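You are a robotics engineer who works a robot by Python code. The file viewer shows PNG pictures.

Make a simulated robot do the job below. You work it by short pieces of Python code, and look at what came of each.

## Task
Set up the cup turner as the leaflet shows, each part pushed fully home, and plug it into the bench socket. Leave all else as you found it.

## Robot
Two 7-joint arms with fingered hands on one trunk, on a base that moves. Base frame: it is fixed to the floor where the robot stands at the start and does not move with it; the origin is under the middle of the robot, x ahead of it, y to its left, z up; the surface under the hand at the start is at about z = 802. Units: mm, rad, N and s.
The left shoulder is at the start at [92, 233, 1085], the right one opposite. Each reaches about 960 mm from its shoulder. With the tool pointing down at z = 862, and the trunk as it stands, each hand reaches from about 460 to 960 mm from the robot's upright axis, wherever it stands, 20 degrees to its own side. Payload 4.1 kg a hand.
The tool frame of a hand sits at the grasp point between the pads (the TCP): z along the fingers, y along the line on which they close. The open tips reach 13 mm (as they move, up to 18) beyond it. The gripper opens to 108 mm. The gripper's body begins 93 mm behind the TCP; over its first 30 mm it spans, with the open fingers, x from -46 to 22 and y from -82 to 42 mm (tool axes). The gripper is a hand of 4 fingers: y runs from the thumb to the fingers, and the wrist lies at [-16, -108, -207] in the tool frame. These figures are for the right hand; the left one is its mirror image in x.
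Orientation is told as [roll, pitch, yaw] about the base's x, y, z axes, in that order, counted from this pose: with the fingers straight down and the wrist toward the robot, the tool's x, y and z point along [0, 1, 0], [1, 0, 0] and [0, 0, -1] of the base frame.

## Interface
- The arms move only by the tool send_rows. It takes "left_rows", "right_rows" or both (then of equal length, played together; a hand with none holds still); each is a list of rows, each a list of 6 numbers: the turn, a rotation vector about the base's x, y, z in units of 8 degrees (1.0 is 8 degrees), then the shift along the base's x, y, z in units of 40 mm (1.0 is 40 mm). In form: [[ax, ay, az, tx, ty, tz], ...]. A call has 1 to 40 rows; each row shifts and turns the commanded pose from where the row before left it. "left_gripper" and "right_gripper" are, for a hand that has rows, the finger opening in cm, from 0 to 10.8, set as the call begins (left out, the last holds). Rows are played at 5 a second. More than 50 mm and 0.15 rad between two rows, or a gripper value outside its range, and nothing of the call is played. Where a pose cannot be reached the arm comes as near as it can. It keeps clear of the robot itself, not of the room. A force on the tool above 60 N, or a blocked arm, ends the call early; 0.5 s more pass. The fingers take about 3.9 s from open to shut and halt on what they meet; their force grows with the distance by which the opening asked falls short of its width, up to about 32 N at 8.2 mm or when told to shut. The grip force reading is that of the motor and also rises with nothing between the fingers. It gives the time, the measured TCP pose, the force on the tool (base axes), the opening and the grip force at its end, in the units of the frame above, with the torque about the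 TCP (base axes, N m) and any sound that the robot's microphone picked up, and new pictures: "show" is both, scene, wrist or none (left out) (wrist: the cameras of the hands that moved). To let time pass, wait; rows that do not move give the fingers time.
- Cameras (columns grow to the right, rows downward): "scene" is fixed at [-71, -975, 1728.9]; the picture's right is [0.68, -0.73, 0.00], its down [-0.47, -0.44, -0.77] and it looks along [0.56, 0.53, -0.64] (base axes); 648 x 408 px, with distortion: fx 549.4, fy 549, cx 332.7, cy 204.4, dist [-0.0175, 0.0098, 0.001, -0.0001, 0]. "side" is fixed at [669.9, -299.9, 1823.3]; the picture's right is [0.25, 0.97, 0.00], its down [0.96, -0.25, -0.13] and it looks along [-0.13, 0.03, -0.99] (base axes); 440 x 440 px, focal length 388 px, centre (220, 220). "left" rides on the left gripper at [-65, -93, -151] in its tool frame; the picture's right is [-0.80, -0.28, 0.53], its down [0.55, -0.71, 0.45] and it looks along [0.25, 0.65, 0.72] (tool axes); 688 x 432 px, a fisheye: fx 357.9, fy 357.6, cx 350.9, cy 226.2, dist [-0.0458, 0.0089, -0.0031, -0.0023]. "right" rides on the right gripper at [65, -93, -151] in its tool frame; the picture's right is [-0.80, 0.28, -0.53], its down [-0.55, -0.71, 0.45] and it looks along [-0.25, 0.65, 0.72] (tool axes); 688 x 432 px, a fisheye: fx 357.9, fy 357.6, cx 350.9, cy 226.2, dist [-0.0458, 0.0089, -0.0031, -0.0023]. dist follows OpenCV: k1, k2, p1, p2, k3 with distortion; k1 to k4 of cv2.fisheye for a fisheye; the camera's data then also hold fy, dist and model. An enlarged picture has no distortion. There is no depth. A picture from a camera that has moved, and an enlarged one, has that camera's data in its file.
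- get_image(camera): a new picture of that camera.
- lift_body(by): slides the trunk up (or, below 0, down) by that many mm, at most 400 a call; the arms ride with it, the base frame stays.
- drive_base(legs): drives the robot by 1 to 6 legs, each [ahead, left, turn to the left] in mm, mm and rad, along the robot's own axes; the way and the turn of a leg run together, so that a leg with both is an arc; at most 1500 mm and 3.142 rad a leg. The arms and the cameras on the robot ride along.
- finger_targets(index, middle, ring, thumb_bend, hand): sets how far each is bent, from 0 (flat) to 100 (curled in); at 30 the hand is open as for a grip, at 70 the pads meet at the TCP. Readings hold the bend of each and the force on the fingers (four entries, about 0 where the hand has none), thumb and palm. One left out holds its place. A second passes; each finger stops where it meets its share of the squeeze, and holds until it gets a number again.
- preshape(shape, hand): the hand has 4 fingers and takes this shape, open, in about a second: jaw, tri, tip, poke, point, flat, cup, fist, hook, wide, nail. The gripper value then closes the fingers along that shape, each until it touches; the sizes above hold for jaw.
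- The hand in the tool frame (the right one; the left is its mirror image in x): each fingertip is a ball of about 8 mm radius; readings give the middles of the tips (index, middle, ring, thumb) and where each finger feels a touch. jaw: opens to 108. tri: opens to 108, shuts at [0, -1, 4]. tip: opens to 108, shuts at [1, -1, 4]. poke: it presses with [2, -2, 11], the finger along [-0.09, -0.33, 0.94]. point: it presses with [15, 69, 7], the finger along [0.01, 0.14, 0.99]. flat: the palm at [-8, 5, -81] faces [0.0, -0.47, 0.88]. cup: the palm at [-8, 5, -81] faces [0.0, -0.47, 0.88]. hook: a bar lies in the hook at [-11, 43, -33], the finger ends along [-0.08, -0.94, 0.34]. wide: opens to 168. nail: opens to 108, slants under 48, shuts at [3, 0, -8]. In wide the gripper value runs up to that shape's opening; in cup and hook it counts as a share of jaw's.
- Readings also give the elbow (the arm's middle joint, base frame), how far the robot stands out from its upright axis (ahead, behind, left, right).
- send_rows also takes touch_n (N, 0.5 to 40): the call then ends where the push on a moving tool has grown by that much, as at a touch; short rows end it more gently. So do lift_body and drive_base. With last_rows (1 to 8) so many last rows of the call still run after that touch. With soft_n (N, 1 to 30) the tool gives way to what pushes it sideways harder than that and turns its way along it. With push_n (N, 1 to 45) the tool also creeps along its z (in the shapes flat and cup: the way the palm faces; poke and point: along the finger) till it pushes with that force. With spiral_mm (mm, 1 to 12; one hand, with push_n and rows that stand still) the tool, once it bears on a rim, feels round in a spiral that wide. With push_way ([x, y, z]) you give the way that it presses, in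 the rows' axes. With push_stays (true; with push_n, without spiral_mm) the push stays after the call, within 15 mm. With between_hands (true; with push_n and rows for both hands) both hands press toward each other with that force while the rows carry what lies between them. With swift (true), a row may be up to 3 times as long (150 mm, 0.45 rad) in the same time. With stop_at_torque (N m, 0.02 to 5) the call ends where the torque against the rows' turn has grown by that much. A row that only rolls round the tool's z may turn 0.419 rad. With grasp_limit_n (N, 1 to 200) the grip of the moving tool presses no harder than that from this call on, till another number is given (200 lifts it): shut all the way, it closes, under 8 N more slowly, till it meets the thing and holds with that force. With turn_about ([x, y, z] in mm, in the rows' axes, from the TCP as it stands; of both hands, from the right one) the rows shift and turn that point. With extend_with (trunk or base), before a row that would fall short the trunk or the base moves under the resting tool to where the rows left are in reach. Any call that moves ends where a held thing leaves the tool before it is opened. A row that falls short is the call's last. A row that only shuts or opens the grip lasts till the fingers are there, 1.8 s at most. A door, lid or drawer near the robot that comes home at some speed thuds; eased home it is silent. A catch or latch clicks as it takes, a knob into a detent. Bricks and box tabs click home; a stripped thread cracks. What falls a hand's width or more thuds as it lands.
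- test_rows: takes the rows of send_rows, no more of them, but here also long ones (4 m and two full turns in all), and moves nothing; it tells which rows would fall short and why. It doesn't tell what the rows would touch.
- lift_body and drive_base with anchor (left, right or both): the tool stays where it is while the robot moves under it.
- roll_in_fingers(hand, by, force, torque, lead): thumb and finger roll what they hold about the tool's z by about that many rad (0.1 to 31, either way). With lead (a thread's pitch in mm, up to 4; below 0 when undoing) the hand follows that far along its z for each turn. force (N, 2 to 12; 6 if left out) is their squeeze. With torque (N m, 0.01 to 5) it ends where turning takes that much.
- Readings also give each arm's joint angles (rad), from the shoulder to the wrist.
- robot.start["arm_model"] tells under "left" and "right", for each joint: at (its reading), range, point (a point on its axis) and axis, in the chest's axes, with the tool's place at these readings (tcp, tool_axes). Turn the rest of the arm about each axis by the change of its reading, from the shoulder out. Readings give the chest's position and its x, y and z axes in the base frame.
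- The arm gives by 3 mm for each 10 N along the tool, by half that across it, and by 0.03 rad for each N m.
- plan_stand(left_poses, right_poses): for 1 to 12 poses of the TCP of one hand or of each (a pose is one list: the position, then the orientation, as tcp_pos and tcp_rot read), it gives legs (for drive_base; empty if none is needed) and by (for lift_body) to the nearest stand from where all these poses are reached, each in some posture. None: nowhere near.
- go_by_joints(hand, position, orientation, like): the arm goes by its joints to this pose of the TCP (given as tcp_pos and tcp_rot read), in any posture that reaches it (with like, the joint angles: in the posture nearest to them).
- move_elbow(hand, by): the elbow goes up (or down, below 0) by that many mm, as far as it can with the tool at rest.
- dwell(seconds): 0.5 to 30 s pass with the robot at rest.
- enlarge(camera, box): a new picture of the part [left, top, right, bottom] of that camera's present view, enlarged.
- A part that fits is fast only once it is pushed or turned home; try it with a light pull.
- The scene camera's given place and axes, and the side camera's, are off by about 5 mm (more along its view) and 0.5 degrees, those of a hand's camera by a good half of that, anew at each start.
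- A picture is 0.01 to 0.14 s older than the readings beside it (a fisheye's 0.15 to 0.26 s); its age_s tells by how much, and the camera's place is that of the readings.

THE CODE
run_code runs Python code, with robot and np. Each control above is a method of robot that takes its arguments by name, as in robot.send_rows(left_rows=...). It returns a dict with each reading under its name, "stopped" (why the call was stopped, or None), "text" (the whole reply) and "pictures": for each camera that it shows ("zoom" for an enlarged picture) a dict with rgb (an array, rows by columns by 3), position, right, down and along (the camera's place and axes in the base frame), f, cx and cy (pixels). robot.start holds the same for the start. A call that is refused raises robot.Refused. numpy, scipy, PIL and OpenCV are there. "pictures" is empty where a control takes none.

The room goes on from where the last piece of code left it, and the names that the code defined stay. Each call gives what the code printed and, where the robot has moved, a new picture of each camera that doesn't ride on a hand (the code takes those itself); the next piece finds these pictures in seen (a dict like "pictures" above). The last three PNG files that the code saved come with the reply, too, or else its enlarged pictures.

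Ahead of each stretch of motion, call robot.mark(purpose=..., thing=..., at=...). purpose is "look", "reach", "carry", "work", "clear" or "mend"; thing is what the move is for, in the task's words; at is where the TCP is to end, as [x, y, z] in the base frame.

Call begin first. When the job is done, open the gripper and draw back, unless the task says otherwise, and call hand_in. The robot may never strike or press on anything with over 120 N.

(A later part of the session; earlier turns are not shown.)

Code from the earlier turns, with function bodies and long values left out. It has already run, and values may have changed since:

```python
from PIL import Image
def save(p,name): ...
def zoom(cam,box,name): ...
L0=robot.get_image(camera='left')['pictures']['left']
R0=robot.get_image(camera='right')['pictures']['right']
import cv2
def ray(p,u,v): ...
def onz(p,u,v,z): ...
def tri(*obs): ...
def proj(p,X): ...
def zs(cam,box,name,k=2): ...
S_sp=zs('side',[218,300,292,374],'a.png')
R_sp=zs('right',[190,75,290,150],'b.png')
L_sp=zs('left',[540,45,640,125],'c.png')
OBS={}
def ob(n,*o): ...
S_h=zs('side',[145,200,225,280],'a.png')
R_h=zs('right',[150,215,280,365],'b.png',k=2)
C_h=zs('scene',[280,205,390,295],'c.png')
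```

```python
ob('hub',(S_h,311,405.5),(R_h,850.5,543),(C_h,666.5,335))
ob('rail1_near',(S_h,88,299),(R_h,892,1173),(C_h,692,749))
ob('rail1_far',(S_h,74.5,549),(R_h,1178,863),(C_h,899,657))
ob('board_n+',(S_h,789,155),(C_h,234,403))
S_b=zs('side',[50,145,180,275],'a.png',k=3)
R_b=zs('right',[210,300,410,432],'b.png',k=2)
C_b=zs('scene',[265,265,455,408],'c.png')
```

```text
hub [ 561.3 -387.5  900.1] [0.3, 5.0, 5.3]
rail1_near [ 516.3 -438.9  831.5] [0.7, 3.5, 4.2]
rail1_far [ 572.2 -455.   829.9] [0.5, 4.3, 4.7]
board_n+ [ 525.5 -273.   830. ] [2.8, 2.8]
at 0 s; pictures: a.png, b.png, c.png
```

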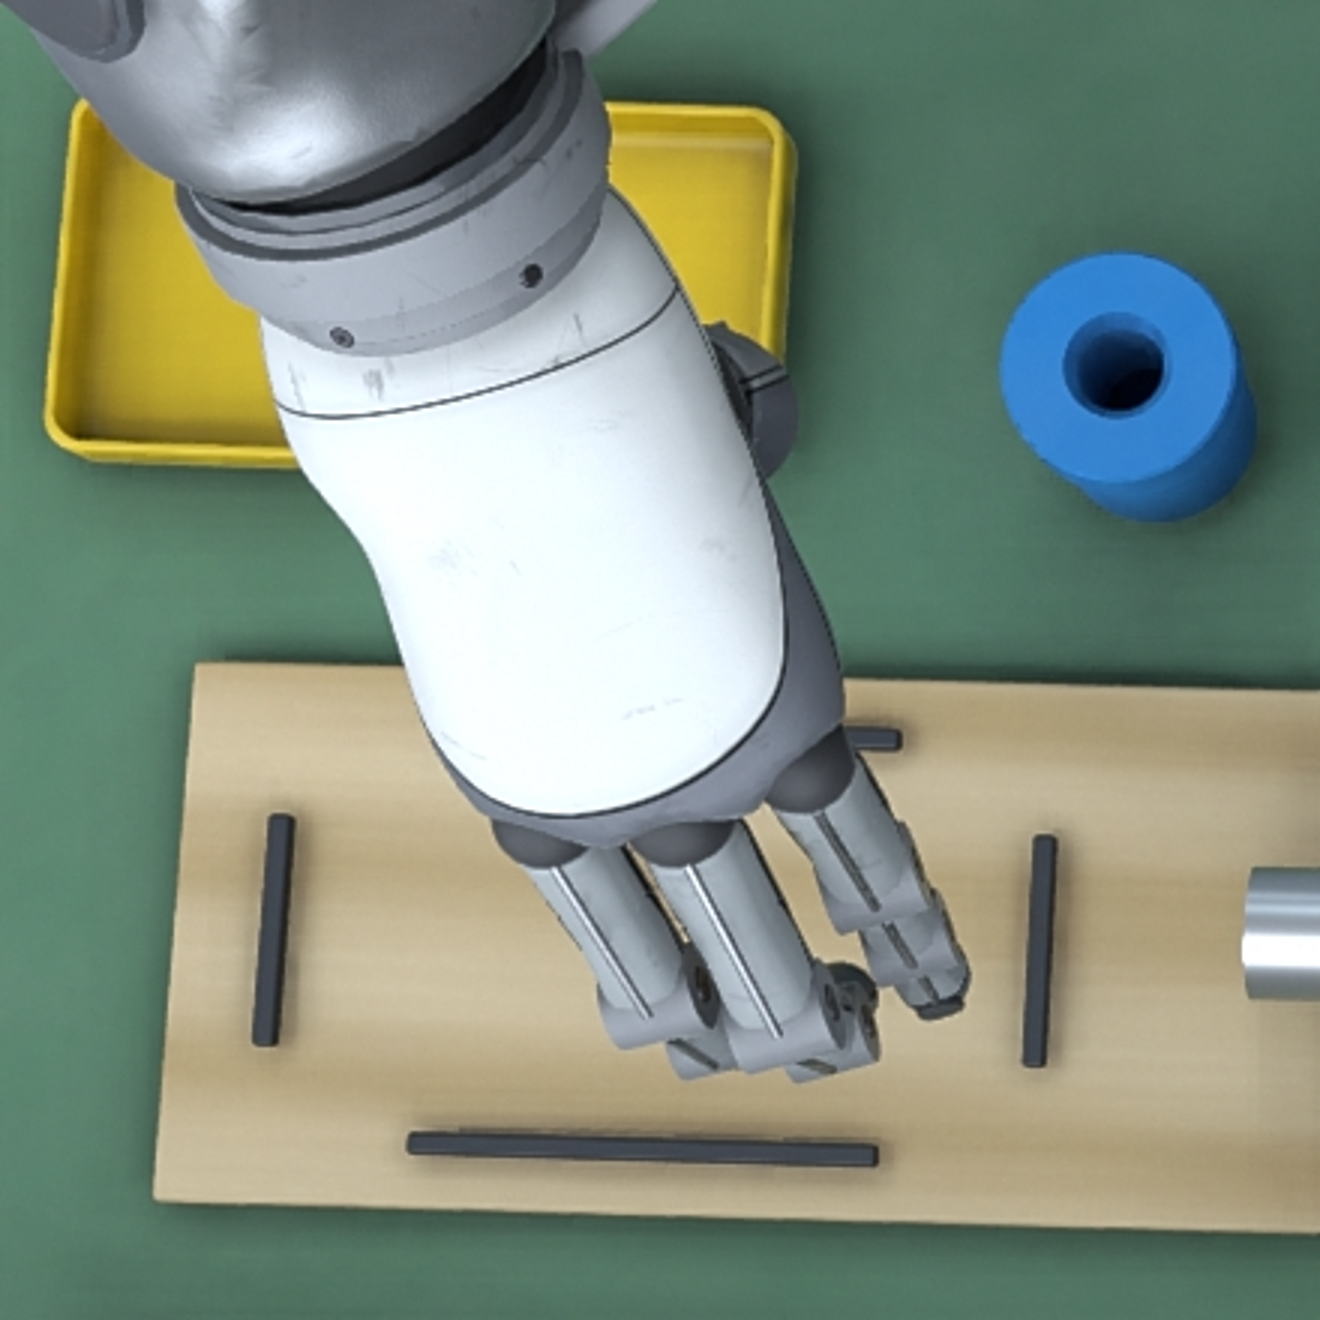

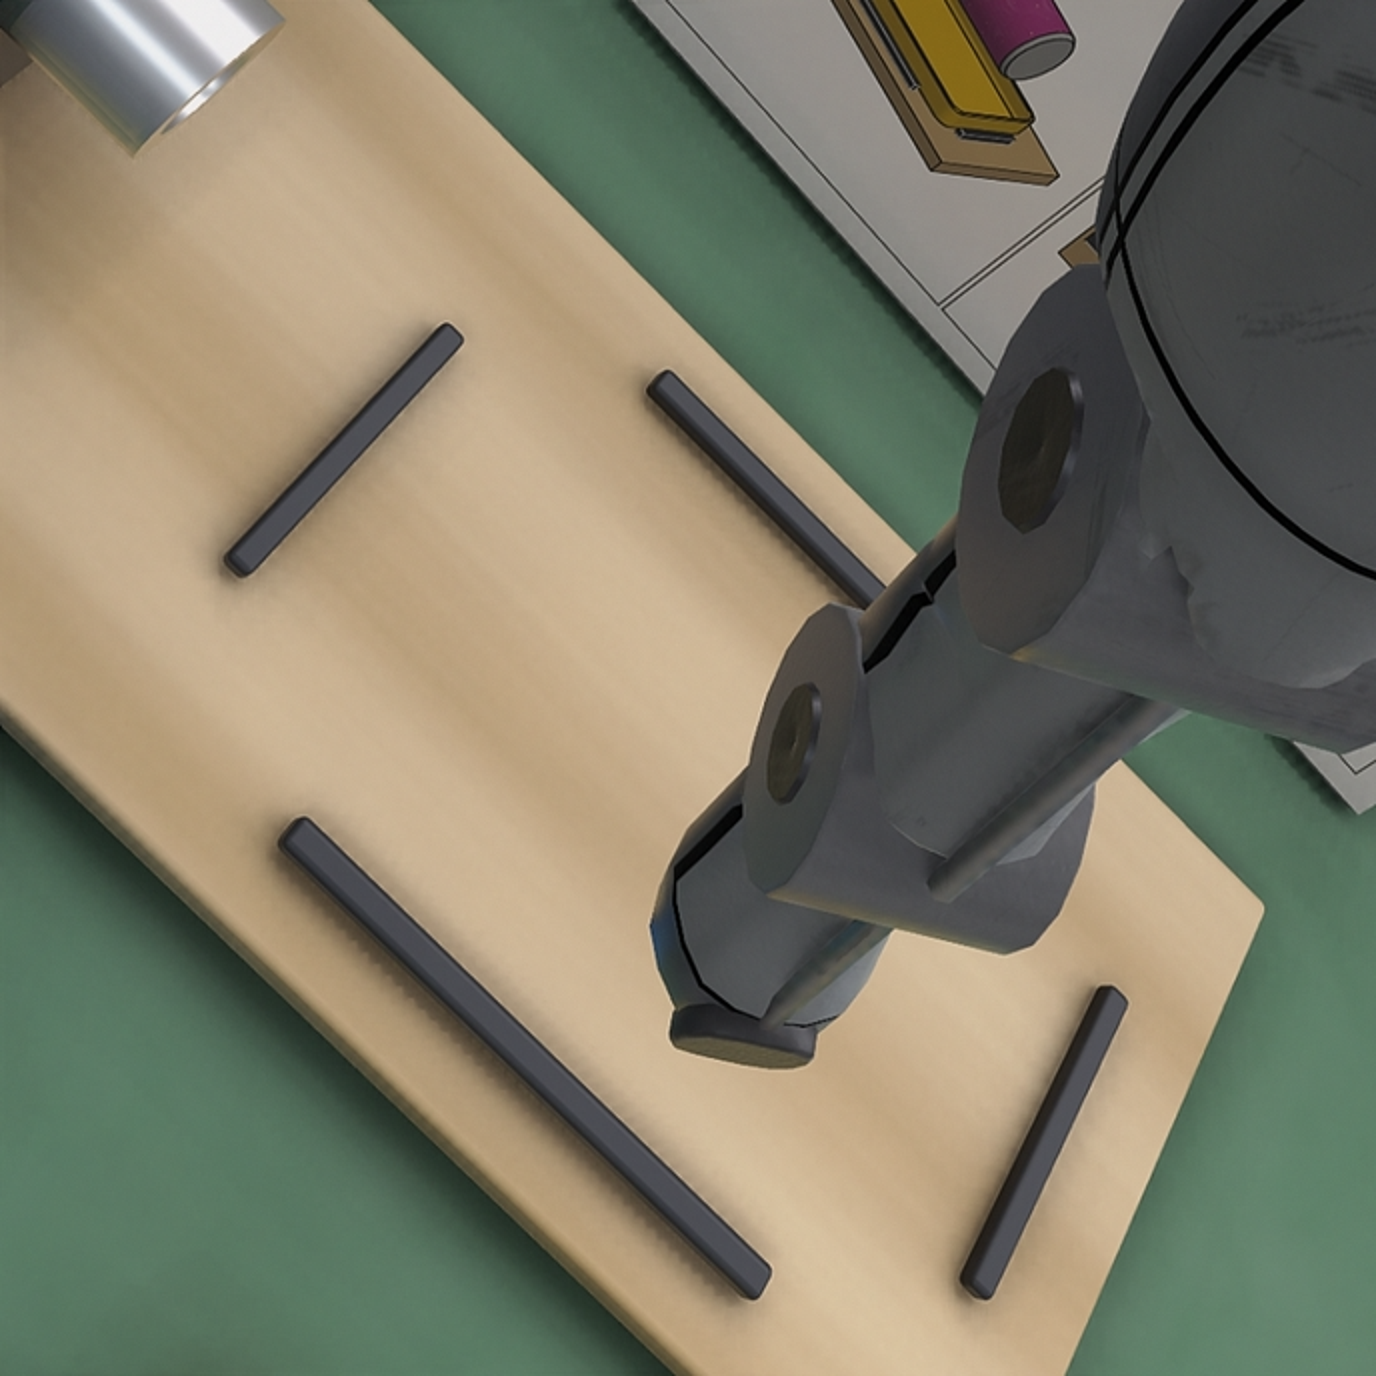

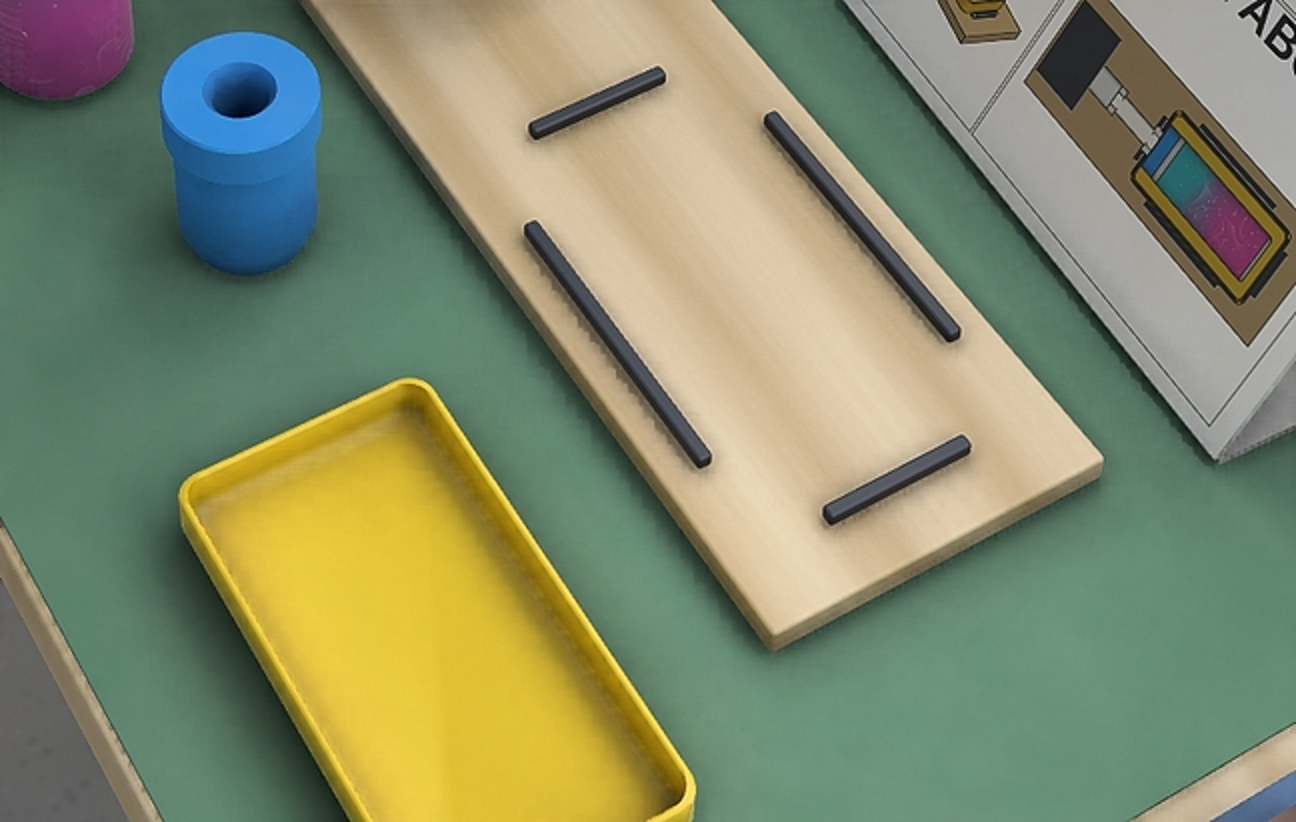

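```python
ob('rail2_near',(S_b,282,815),(R_b,979,1289),(C_b,828,511))
ob('rail2_far',(S_b,264,1043),(R_b,1117,993),(C_b,967,438))
ob('railF_+',(S_b,877,1155),(R_b,661,378),(C_b,770,114))
ob('railF_-',(S_b,408,1141),(C_b,955,333))
ob('railN_+',(S_b,898,739),(R_b,296,827),(C_b,530,223))
ob('railN_-',(R_b,765,1281),(C_b,705,459))
ob('board_f-',(S_b,153,1199),(R_b,1266,908),(C_b,1104,459))
ob('board_n-',(S_b,195,661),(C_b,773,638))
ob('foam_top',(S_b,1118,365),(C_b,241,92))
S_p=zs('side',[235,165,310,240],'a.png',k=2)
R_p=zs('right',[5,165,70,240],'b.png',k=2)
L_p=zs('left',[585,65,688,215],'c.png')
```

```text
rail2_near [ 462.7 -625.5  826.3] [1.8, 3.1, 3.1]
rail2_far [ 518.5 -641.8  825.7] [2.0, 3.5, 3.5]
railF_+ [ 584.5 -498.7  827.7] [1.0, 3.9, 4.7]
railF_- [ 551.8 -613.1  829.6] [1.7, 1.7]
railN_+ [ 482.9 -469.3  830.4] [0.8, 3.1, 3.5]
railN_- [ 451.8 -581.4  825.1] [2.4, 2.4]
board_f- [ 549.  -679.4  818.8] [1.9, 3.1, 2.9]
board_n- [ 416.4 -642.   823.2] [1.0, 1.0]
foam_top [ 419.8 -388.6  892.7] [2.2, 2.2]
at 0 s; pictures: a.png, b.png, c.png
```

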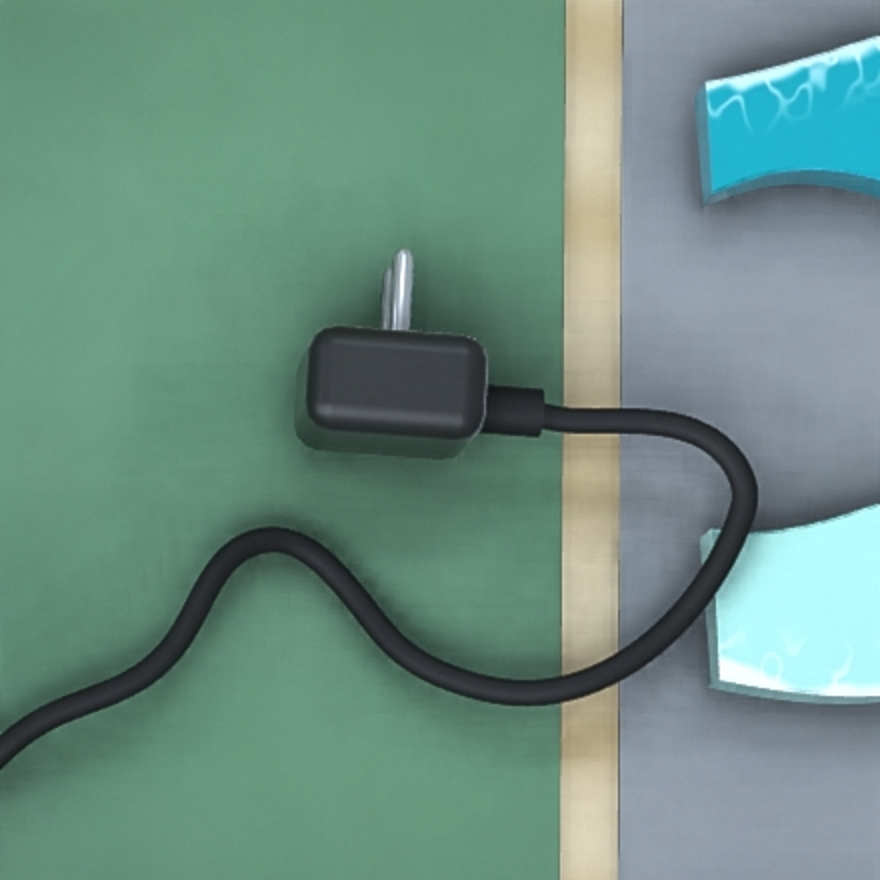

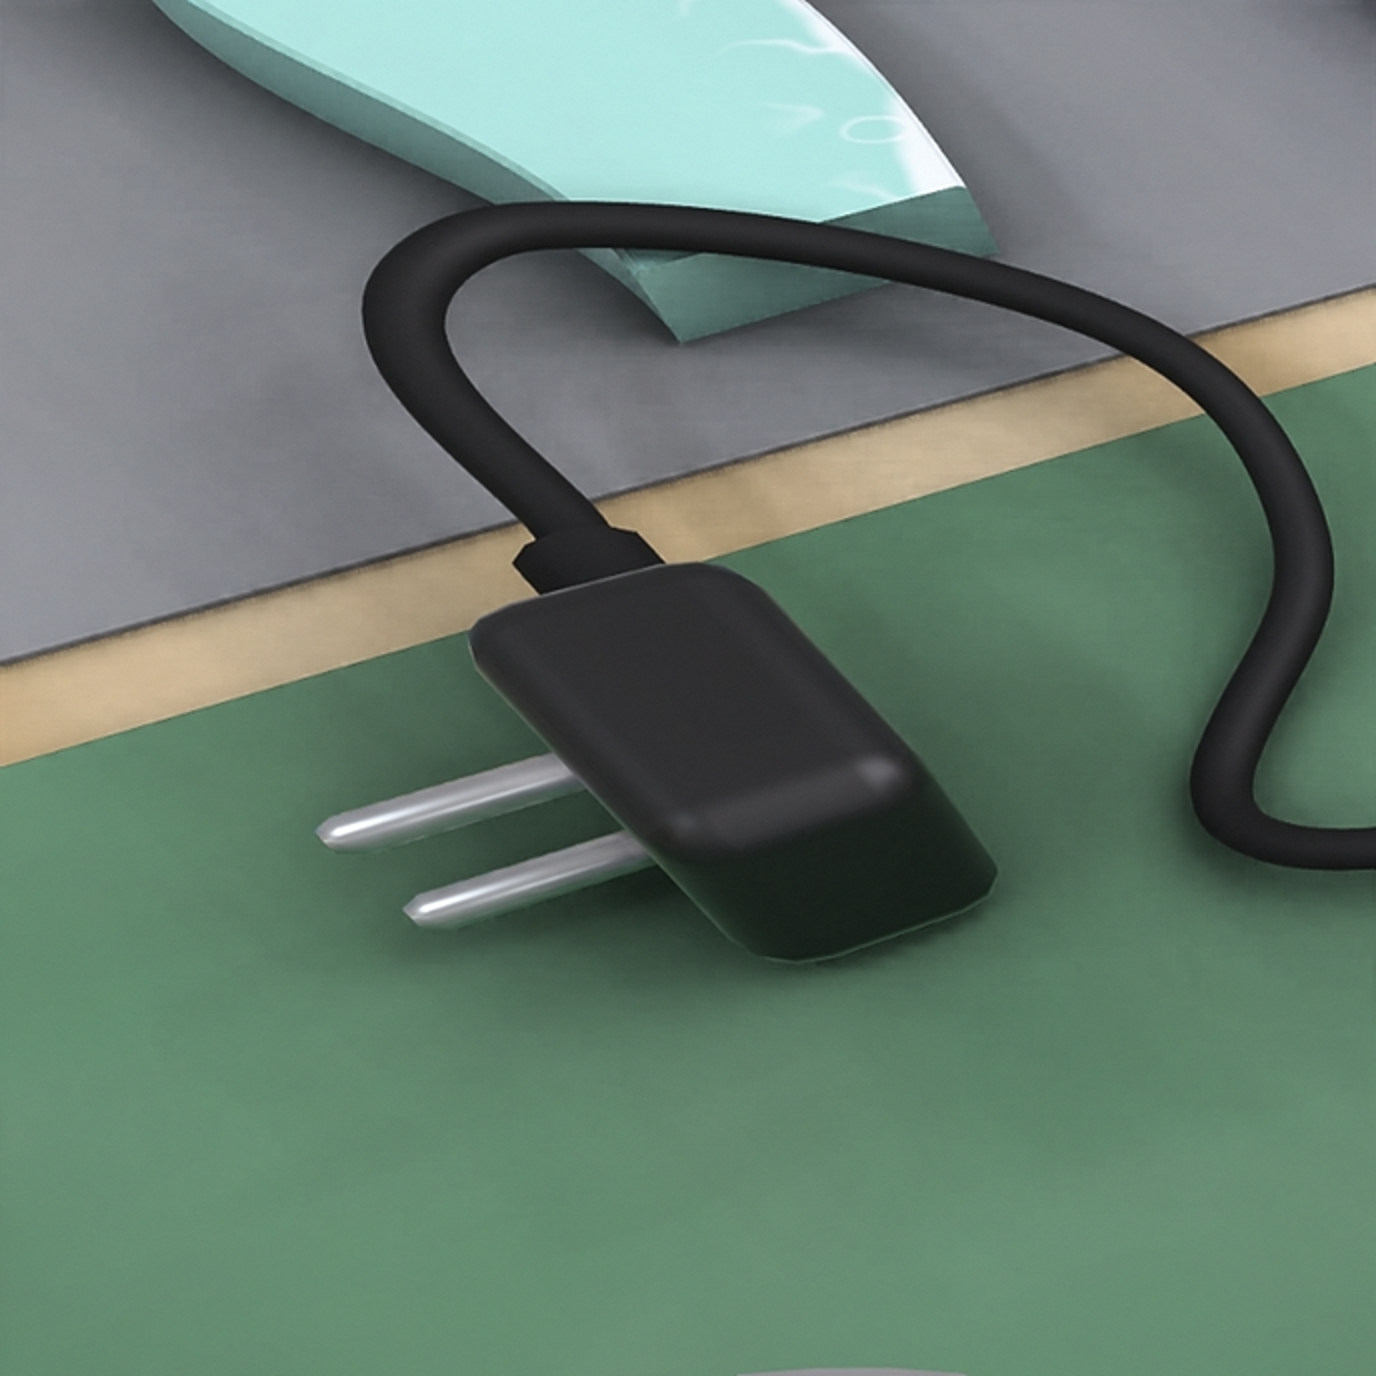

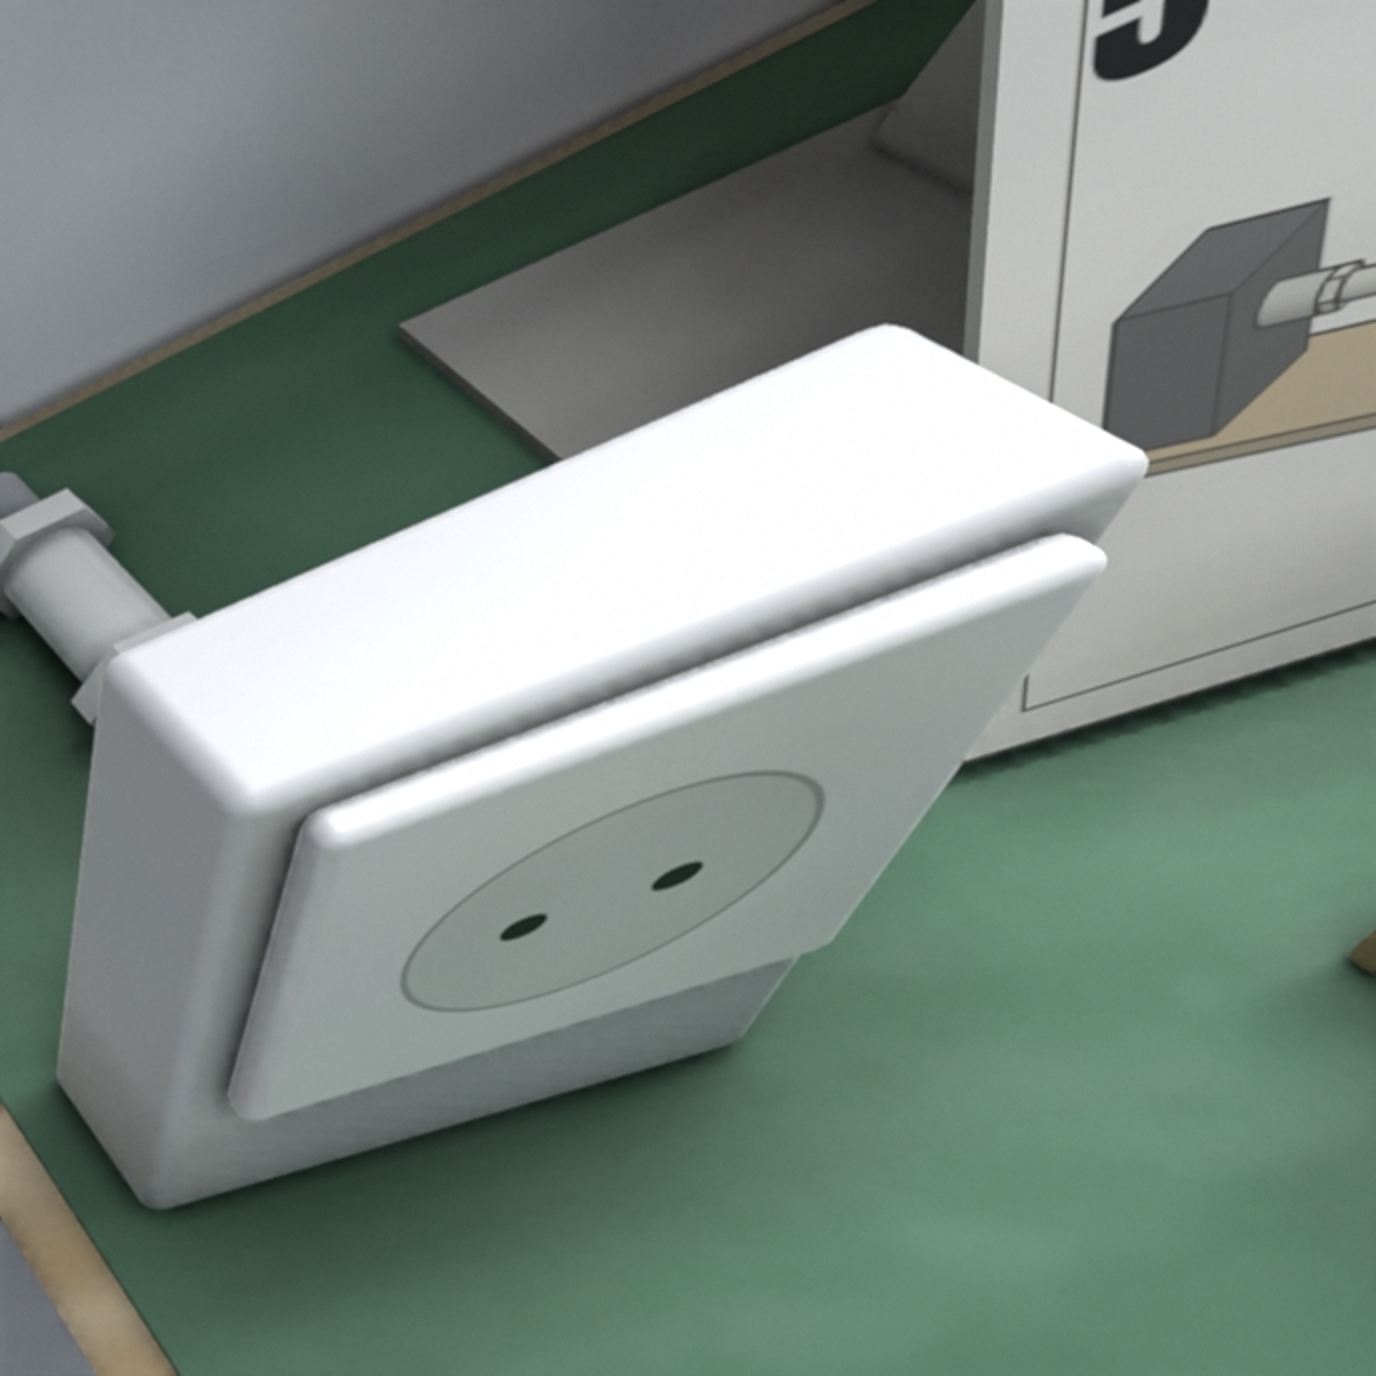

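```python
R_s=zs('right',[130,45,225,180],'a.png',k=2)
L_pl=zs('left',[600,300,688,420],'b.png',k=2)
S_s=zs('side',[205,240,305,340],'c.png',k=2)
```

```text
at 0 s; pictures: a.png, b.png, c.png
```

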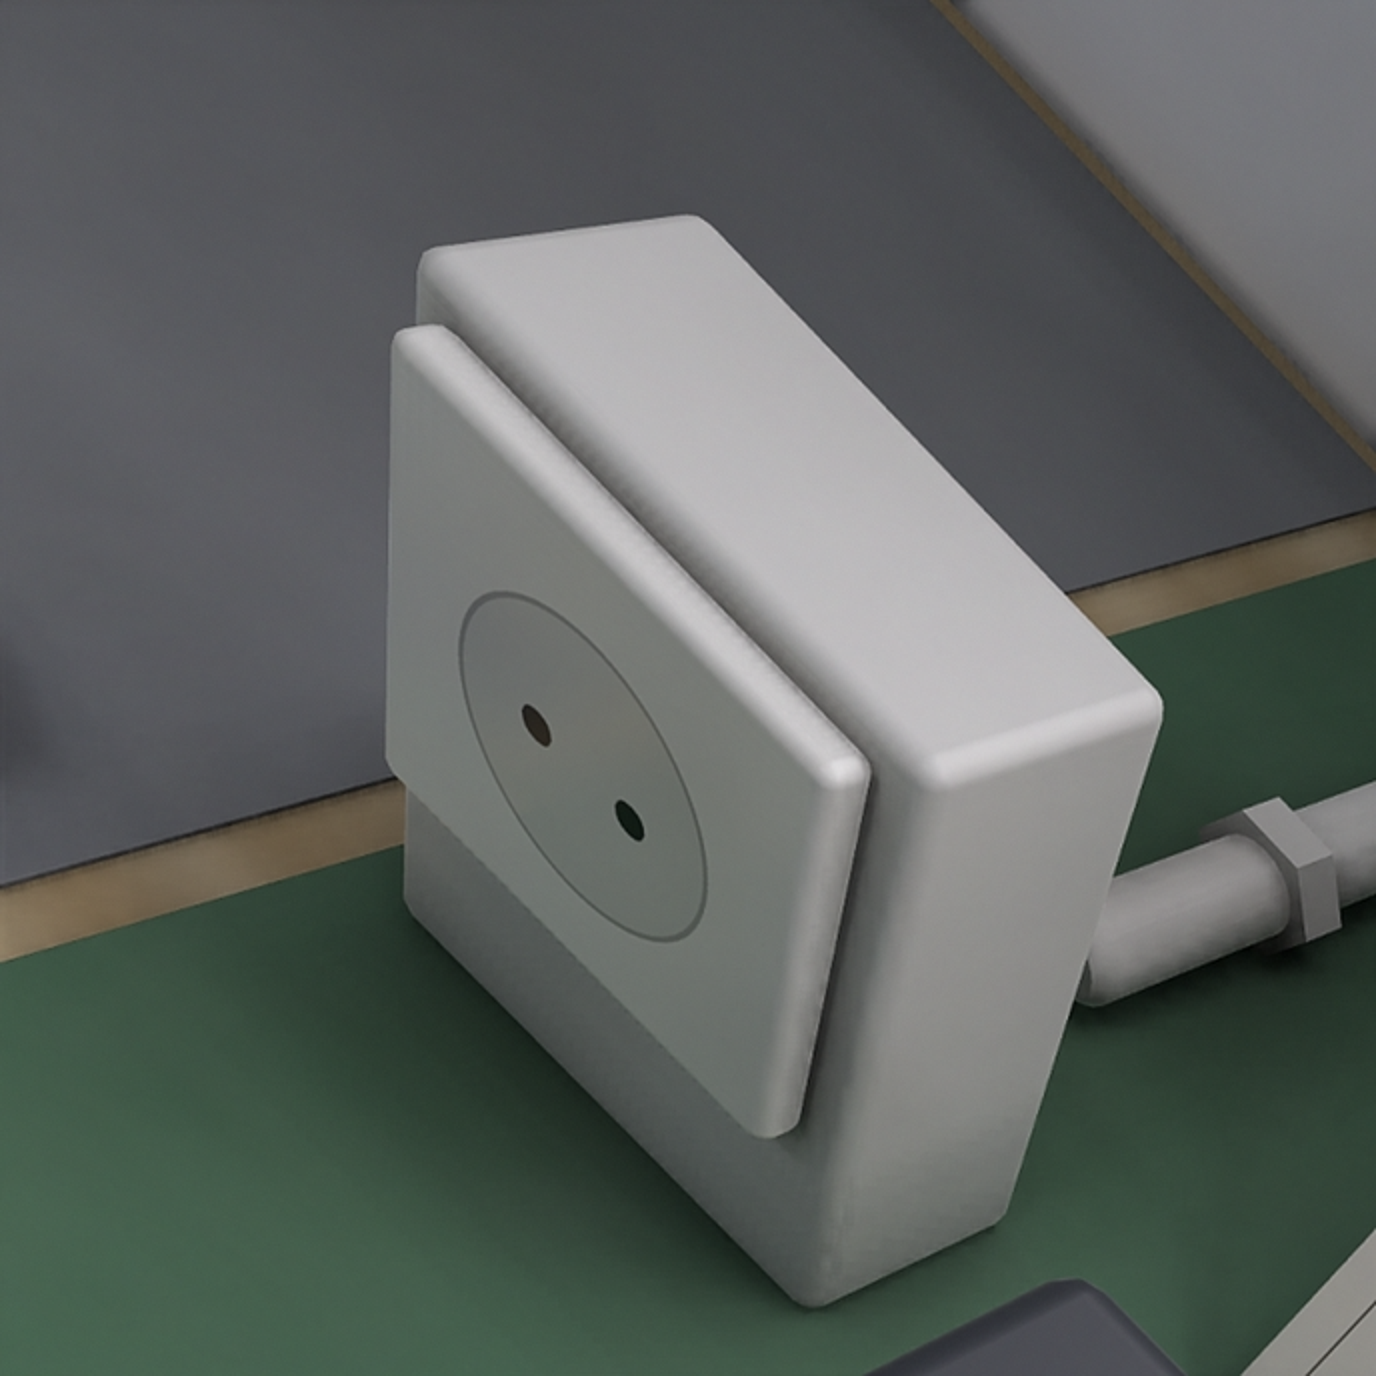

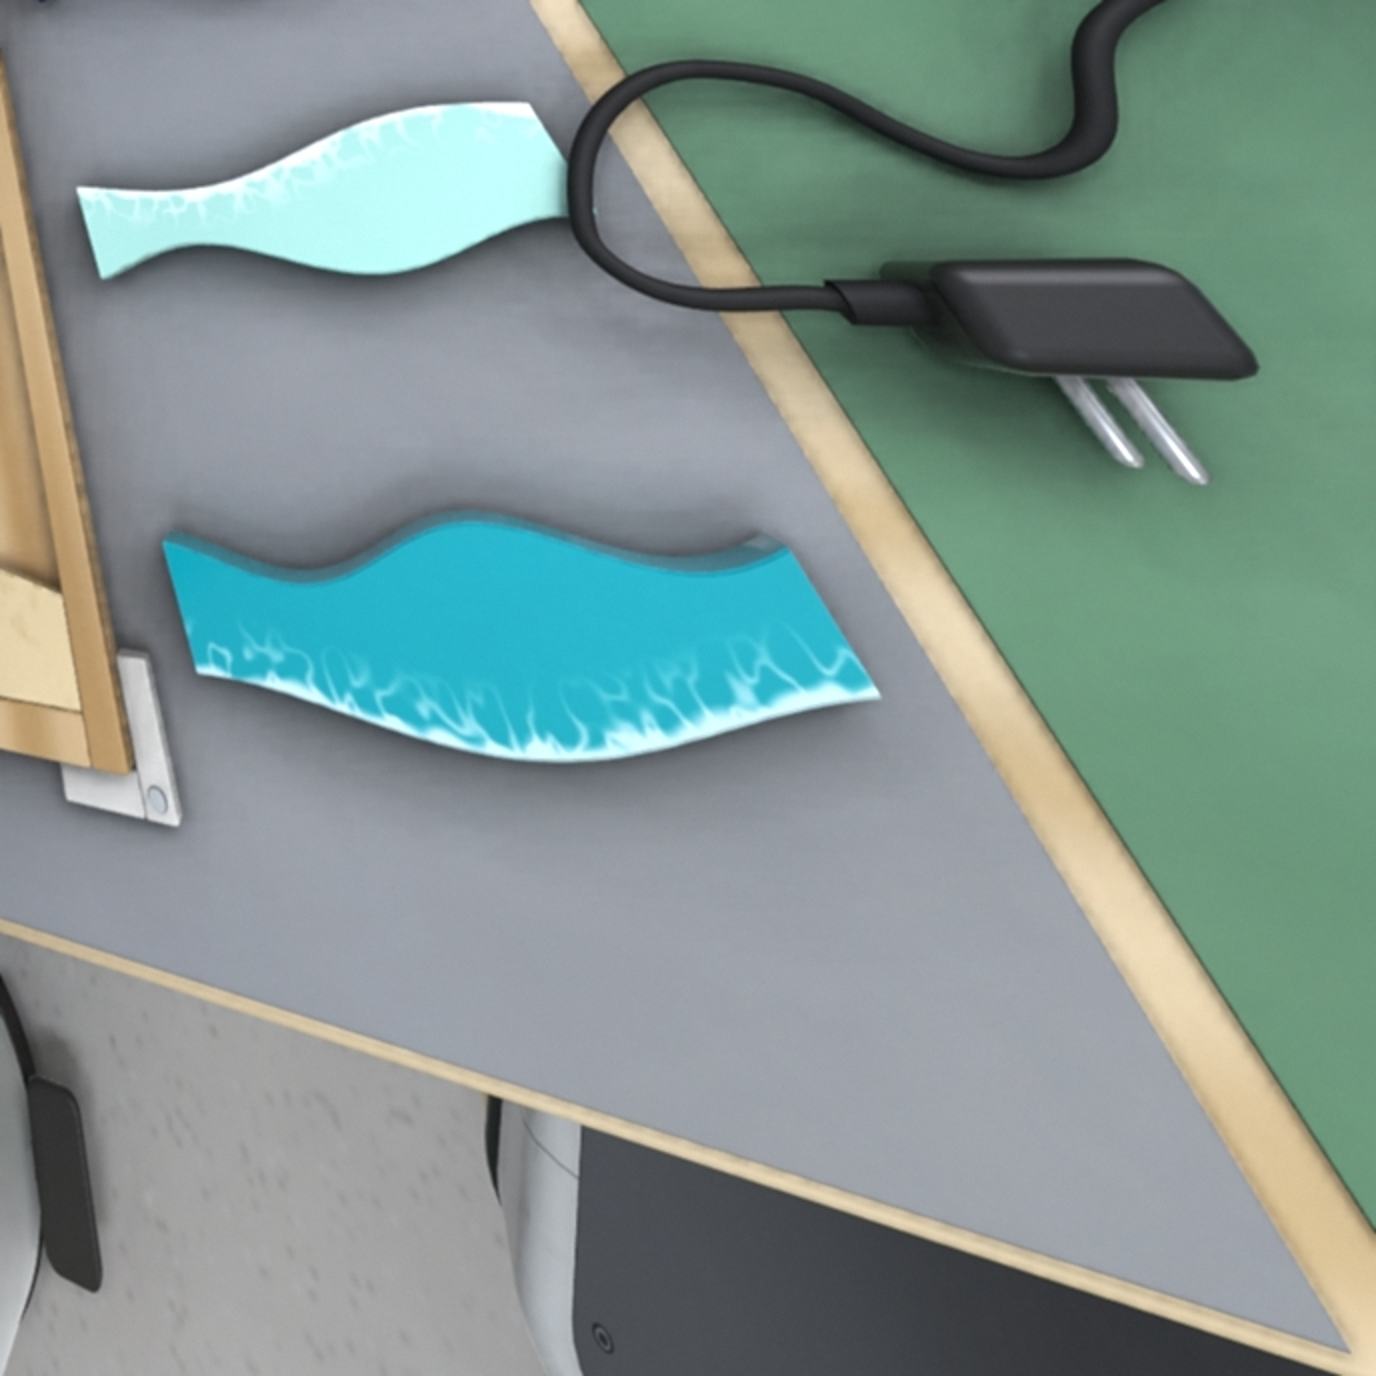

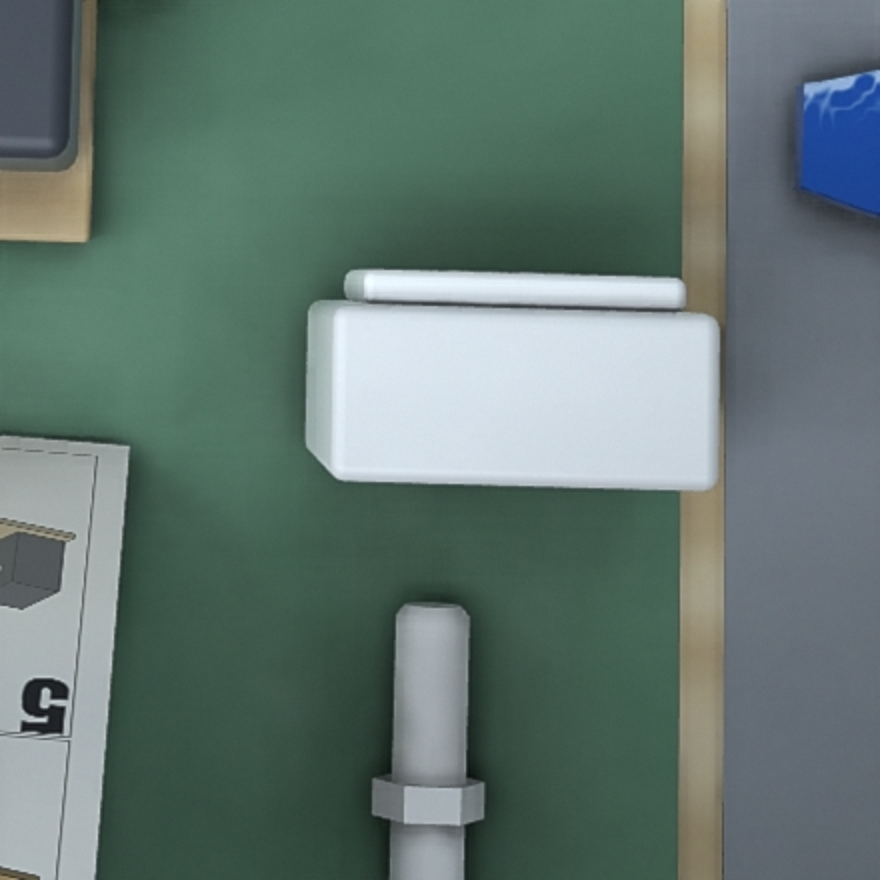

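```python
S_c=zs('side',[140,130,230,220],'a.png',k=2)
R_c=zs('right',[5,260,195,432],'b.png',k=2)
C_c=zs('scene',[225,210,320,320],'c.png',k=2)
```

```text
at 0 s; pictures: a.png, b.png, c.png
```

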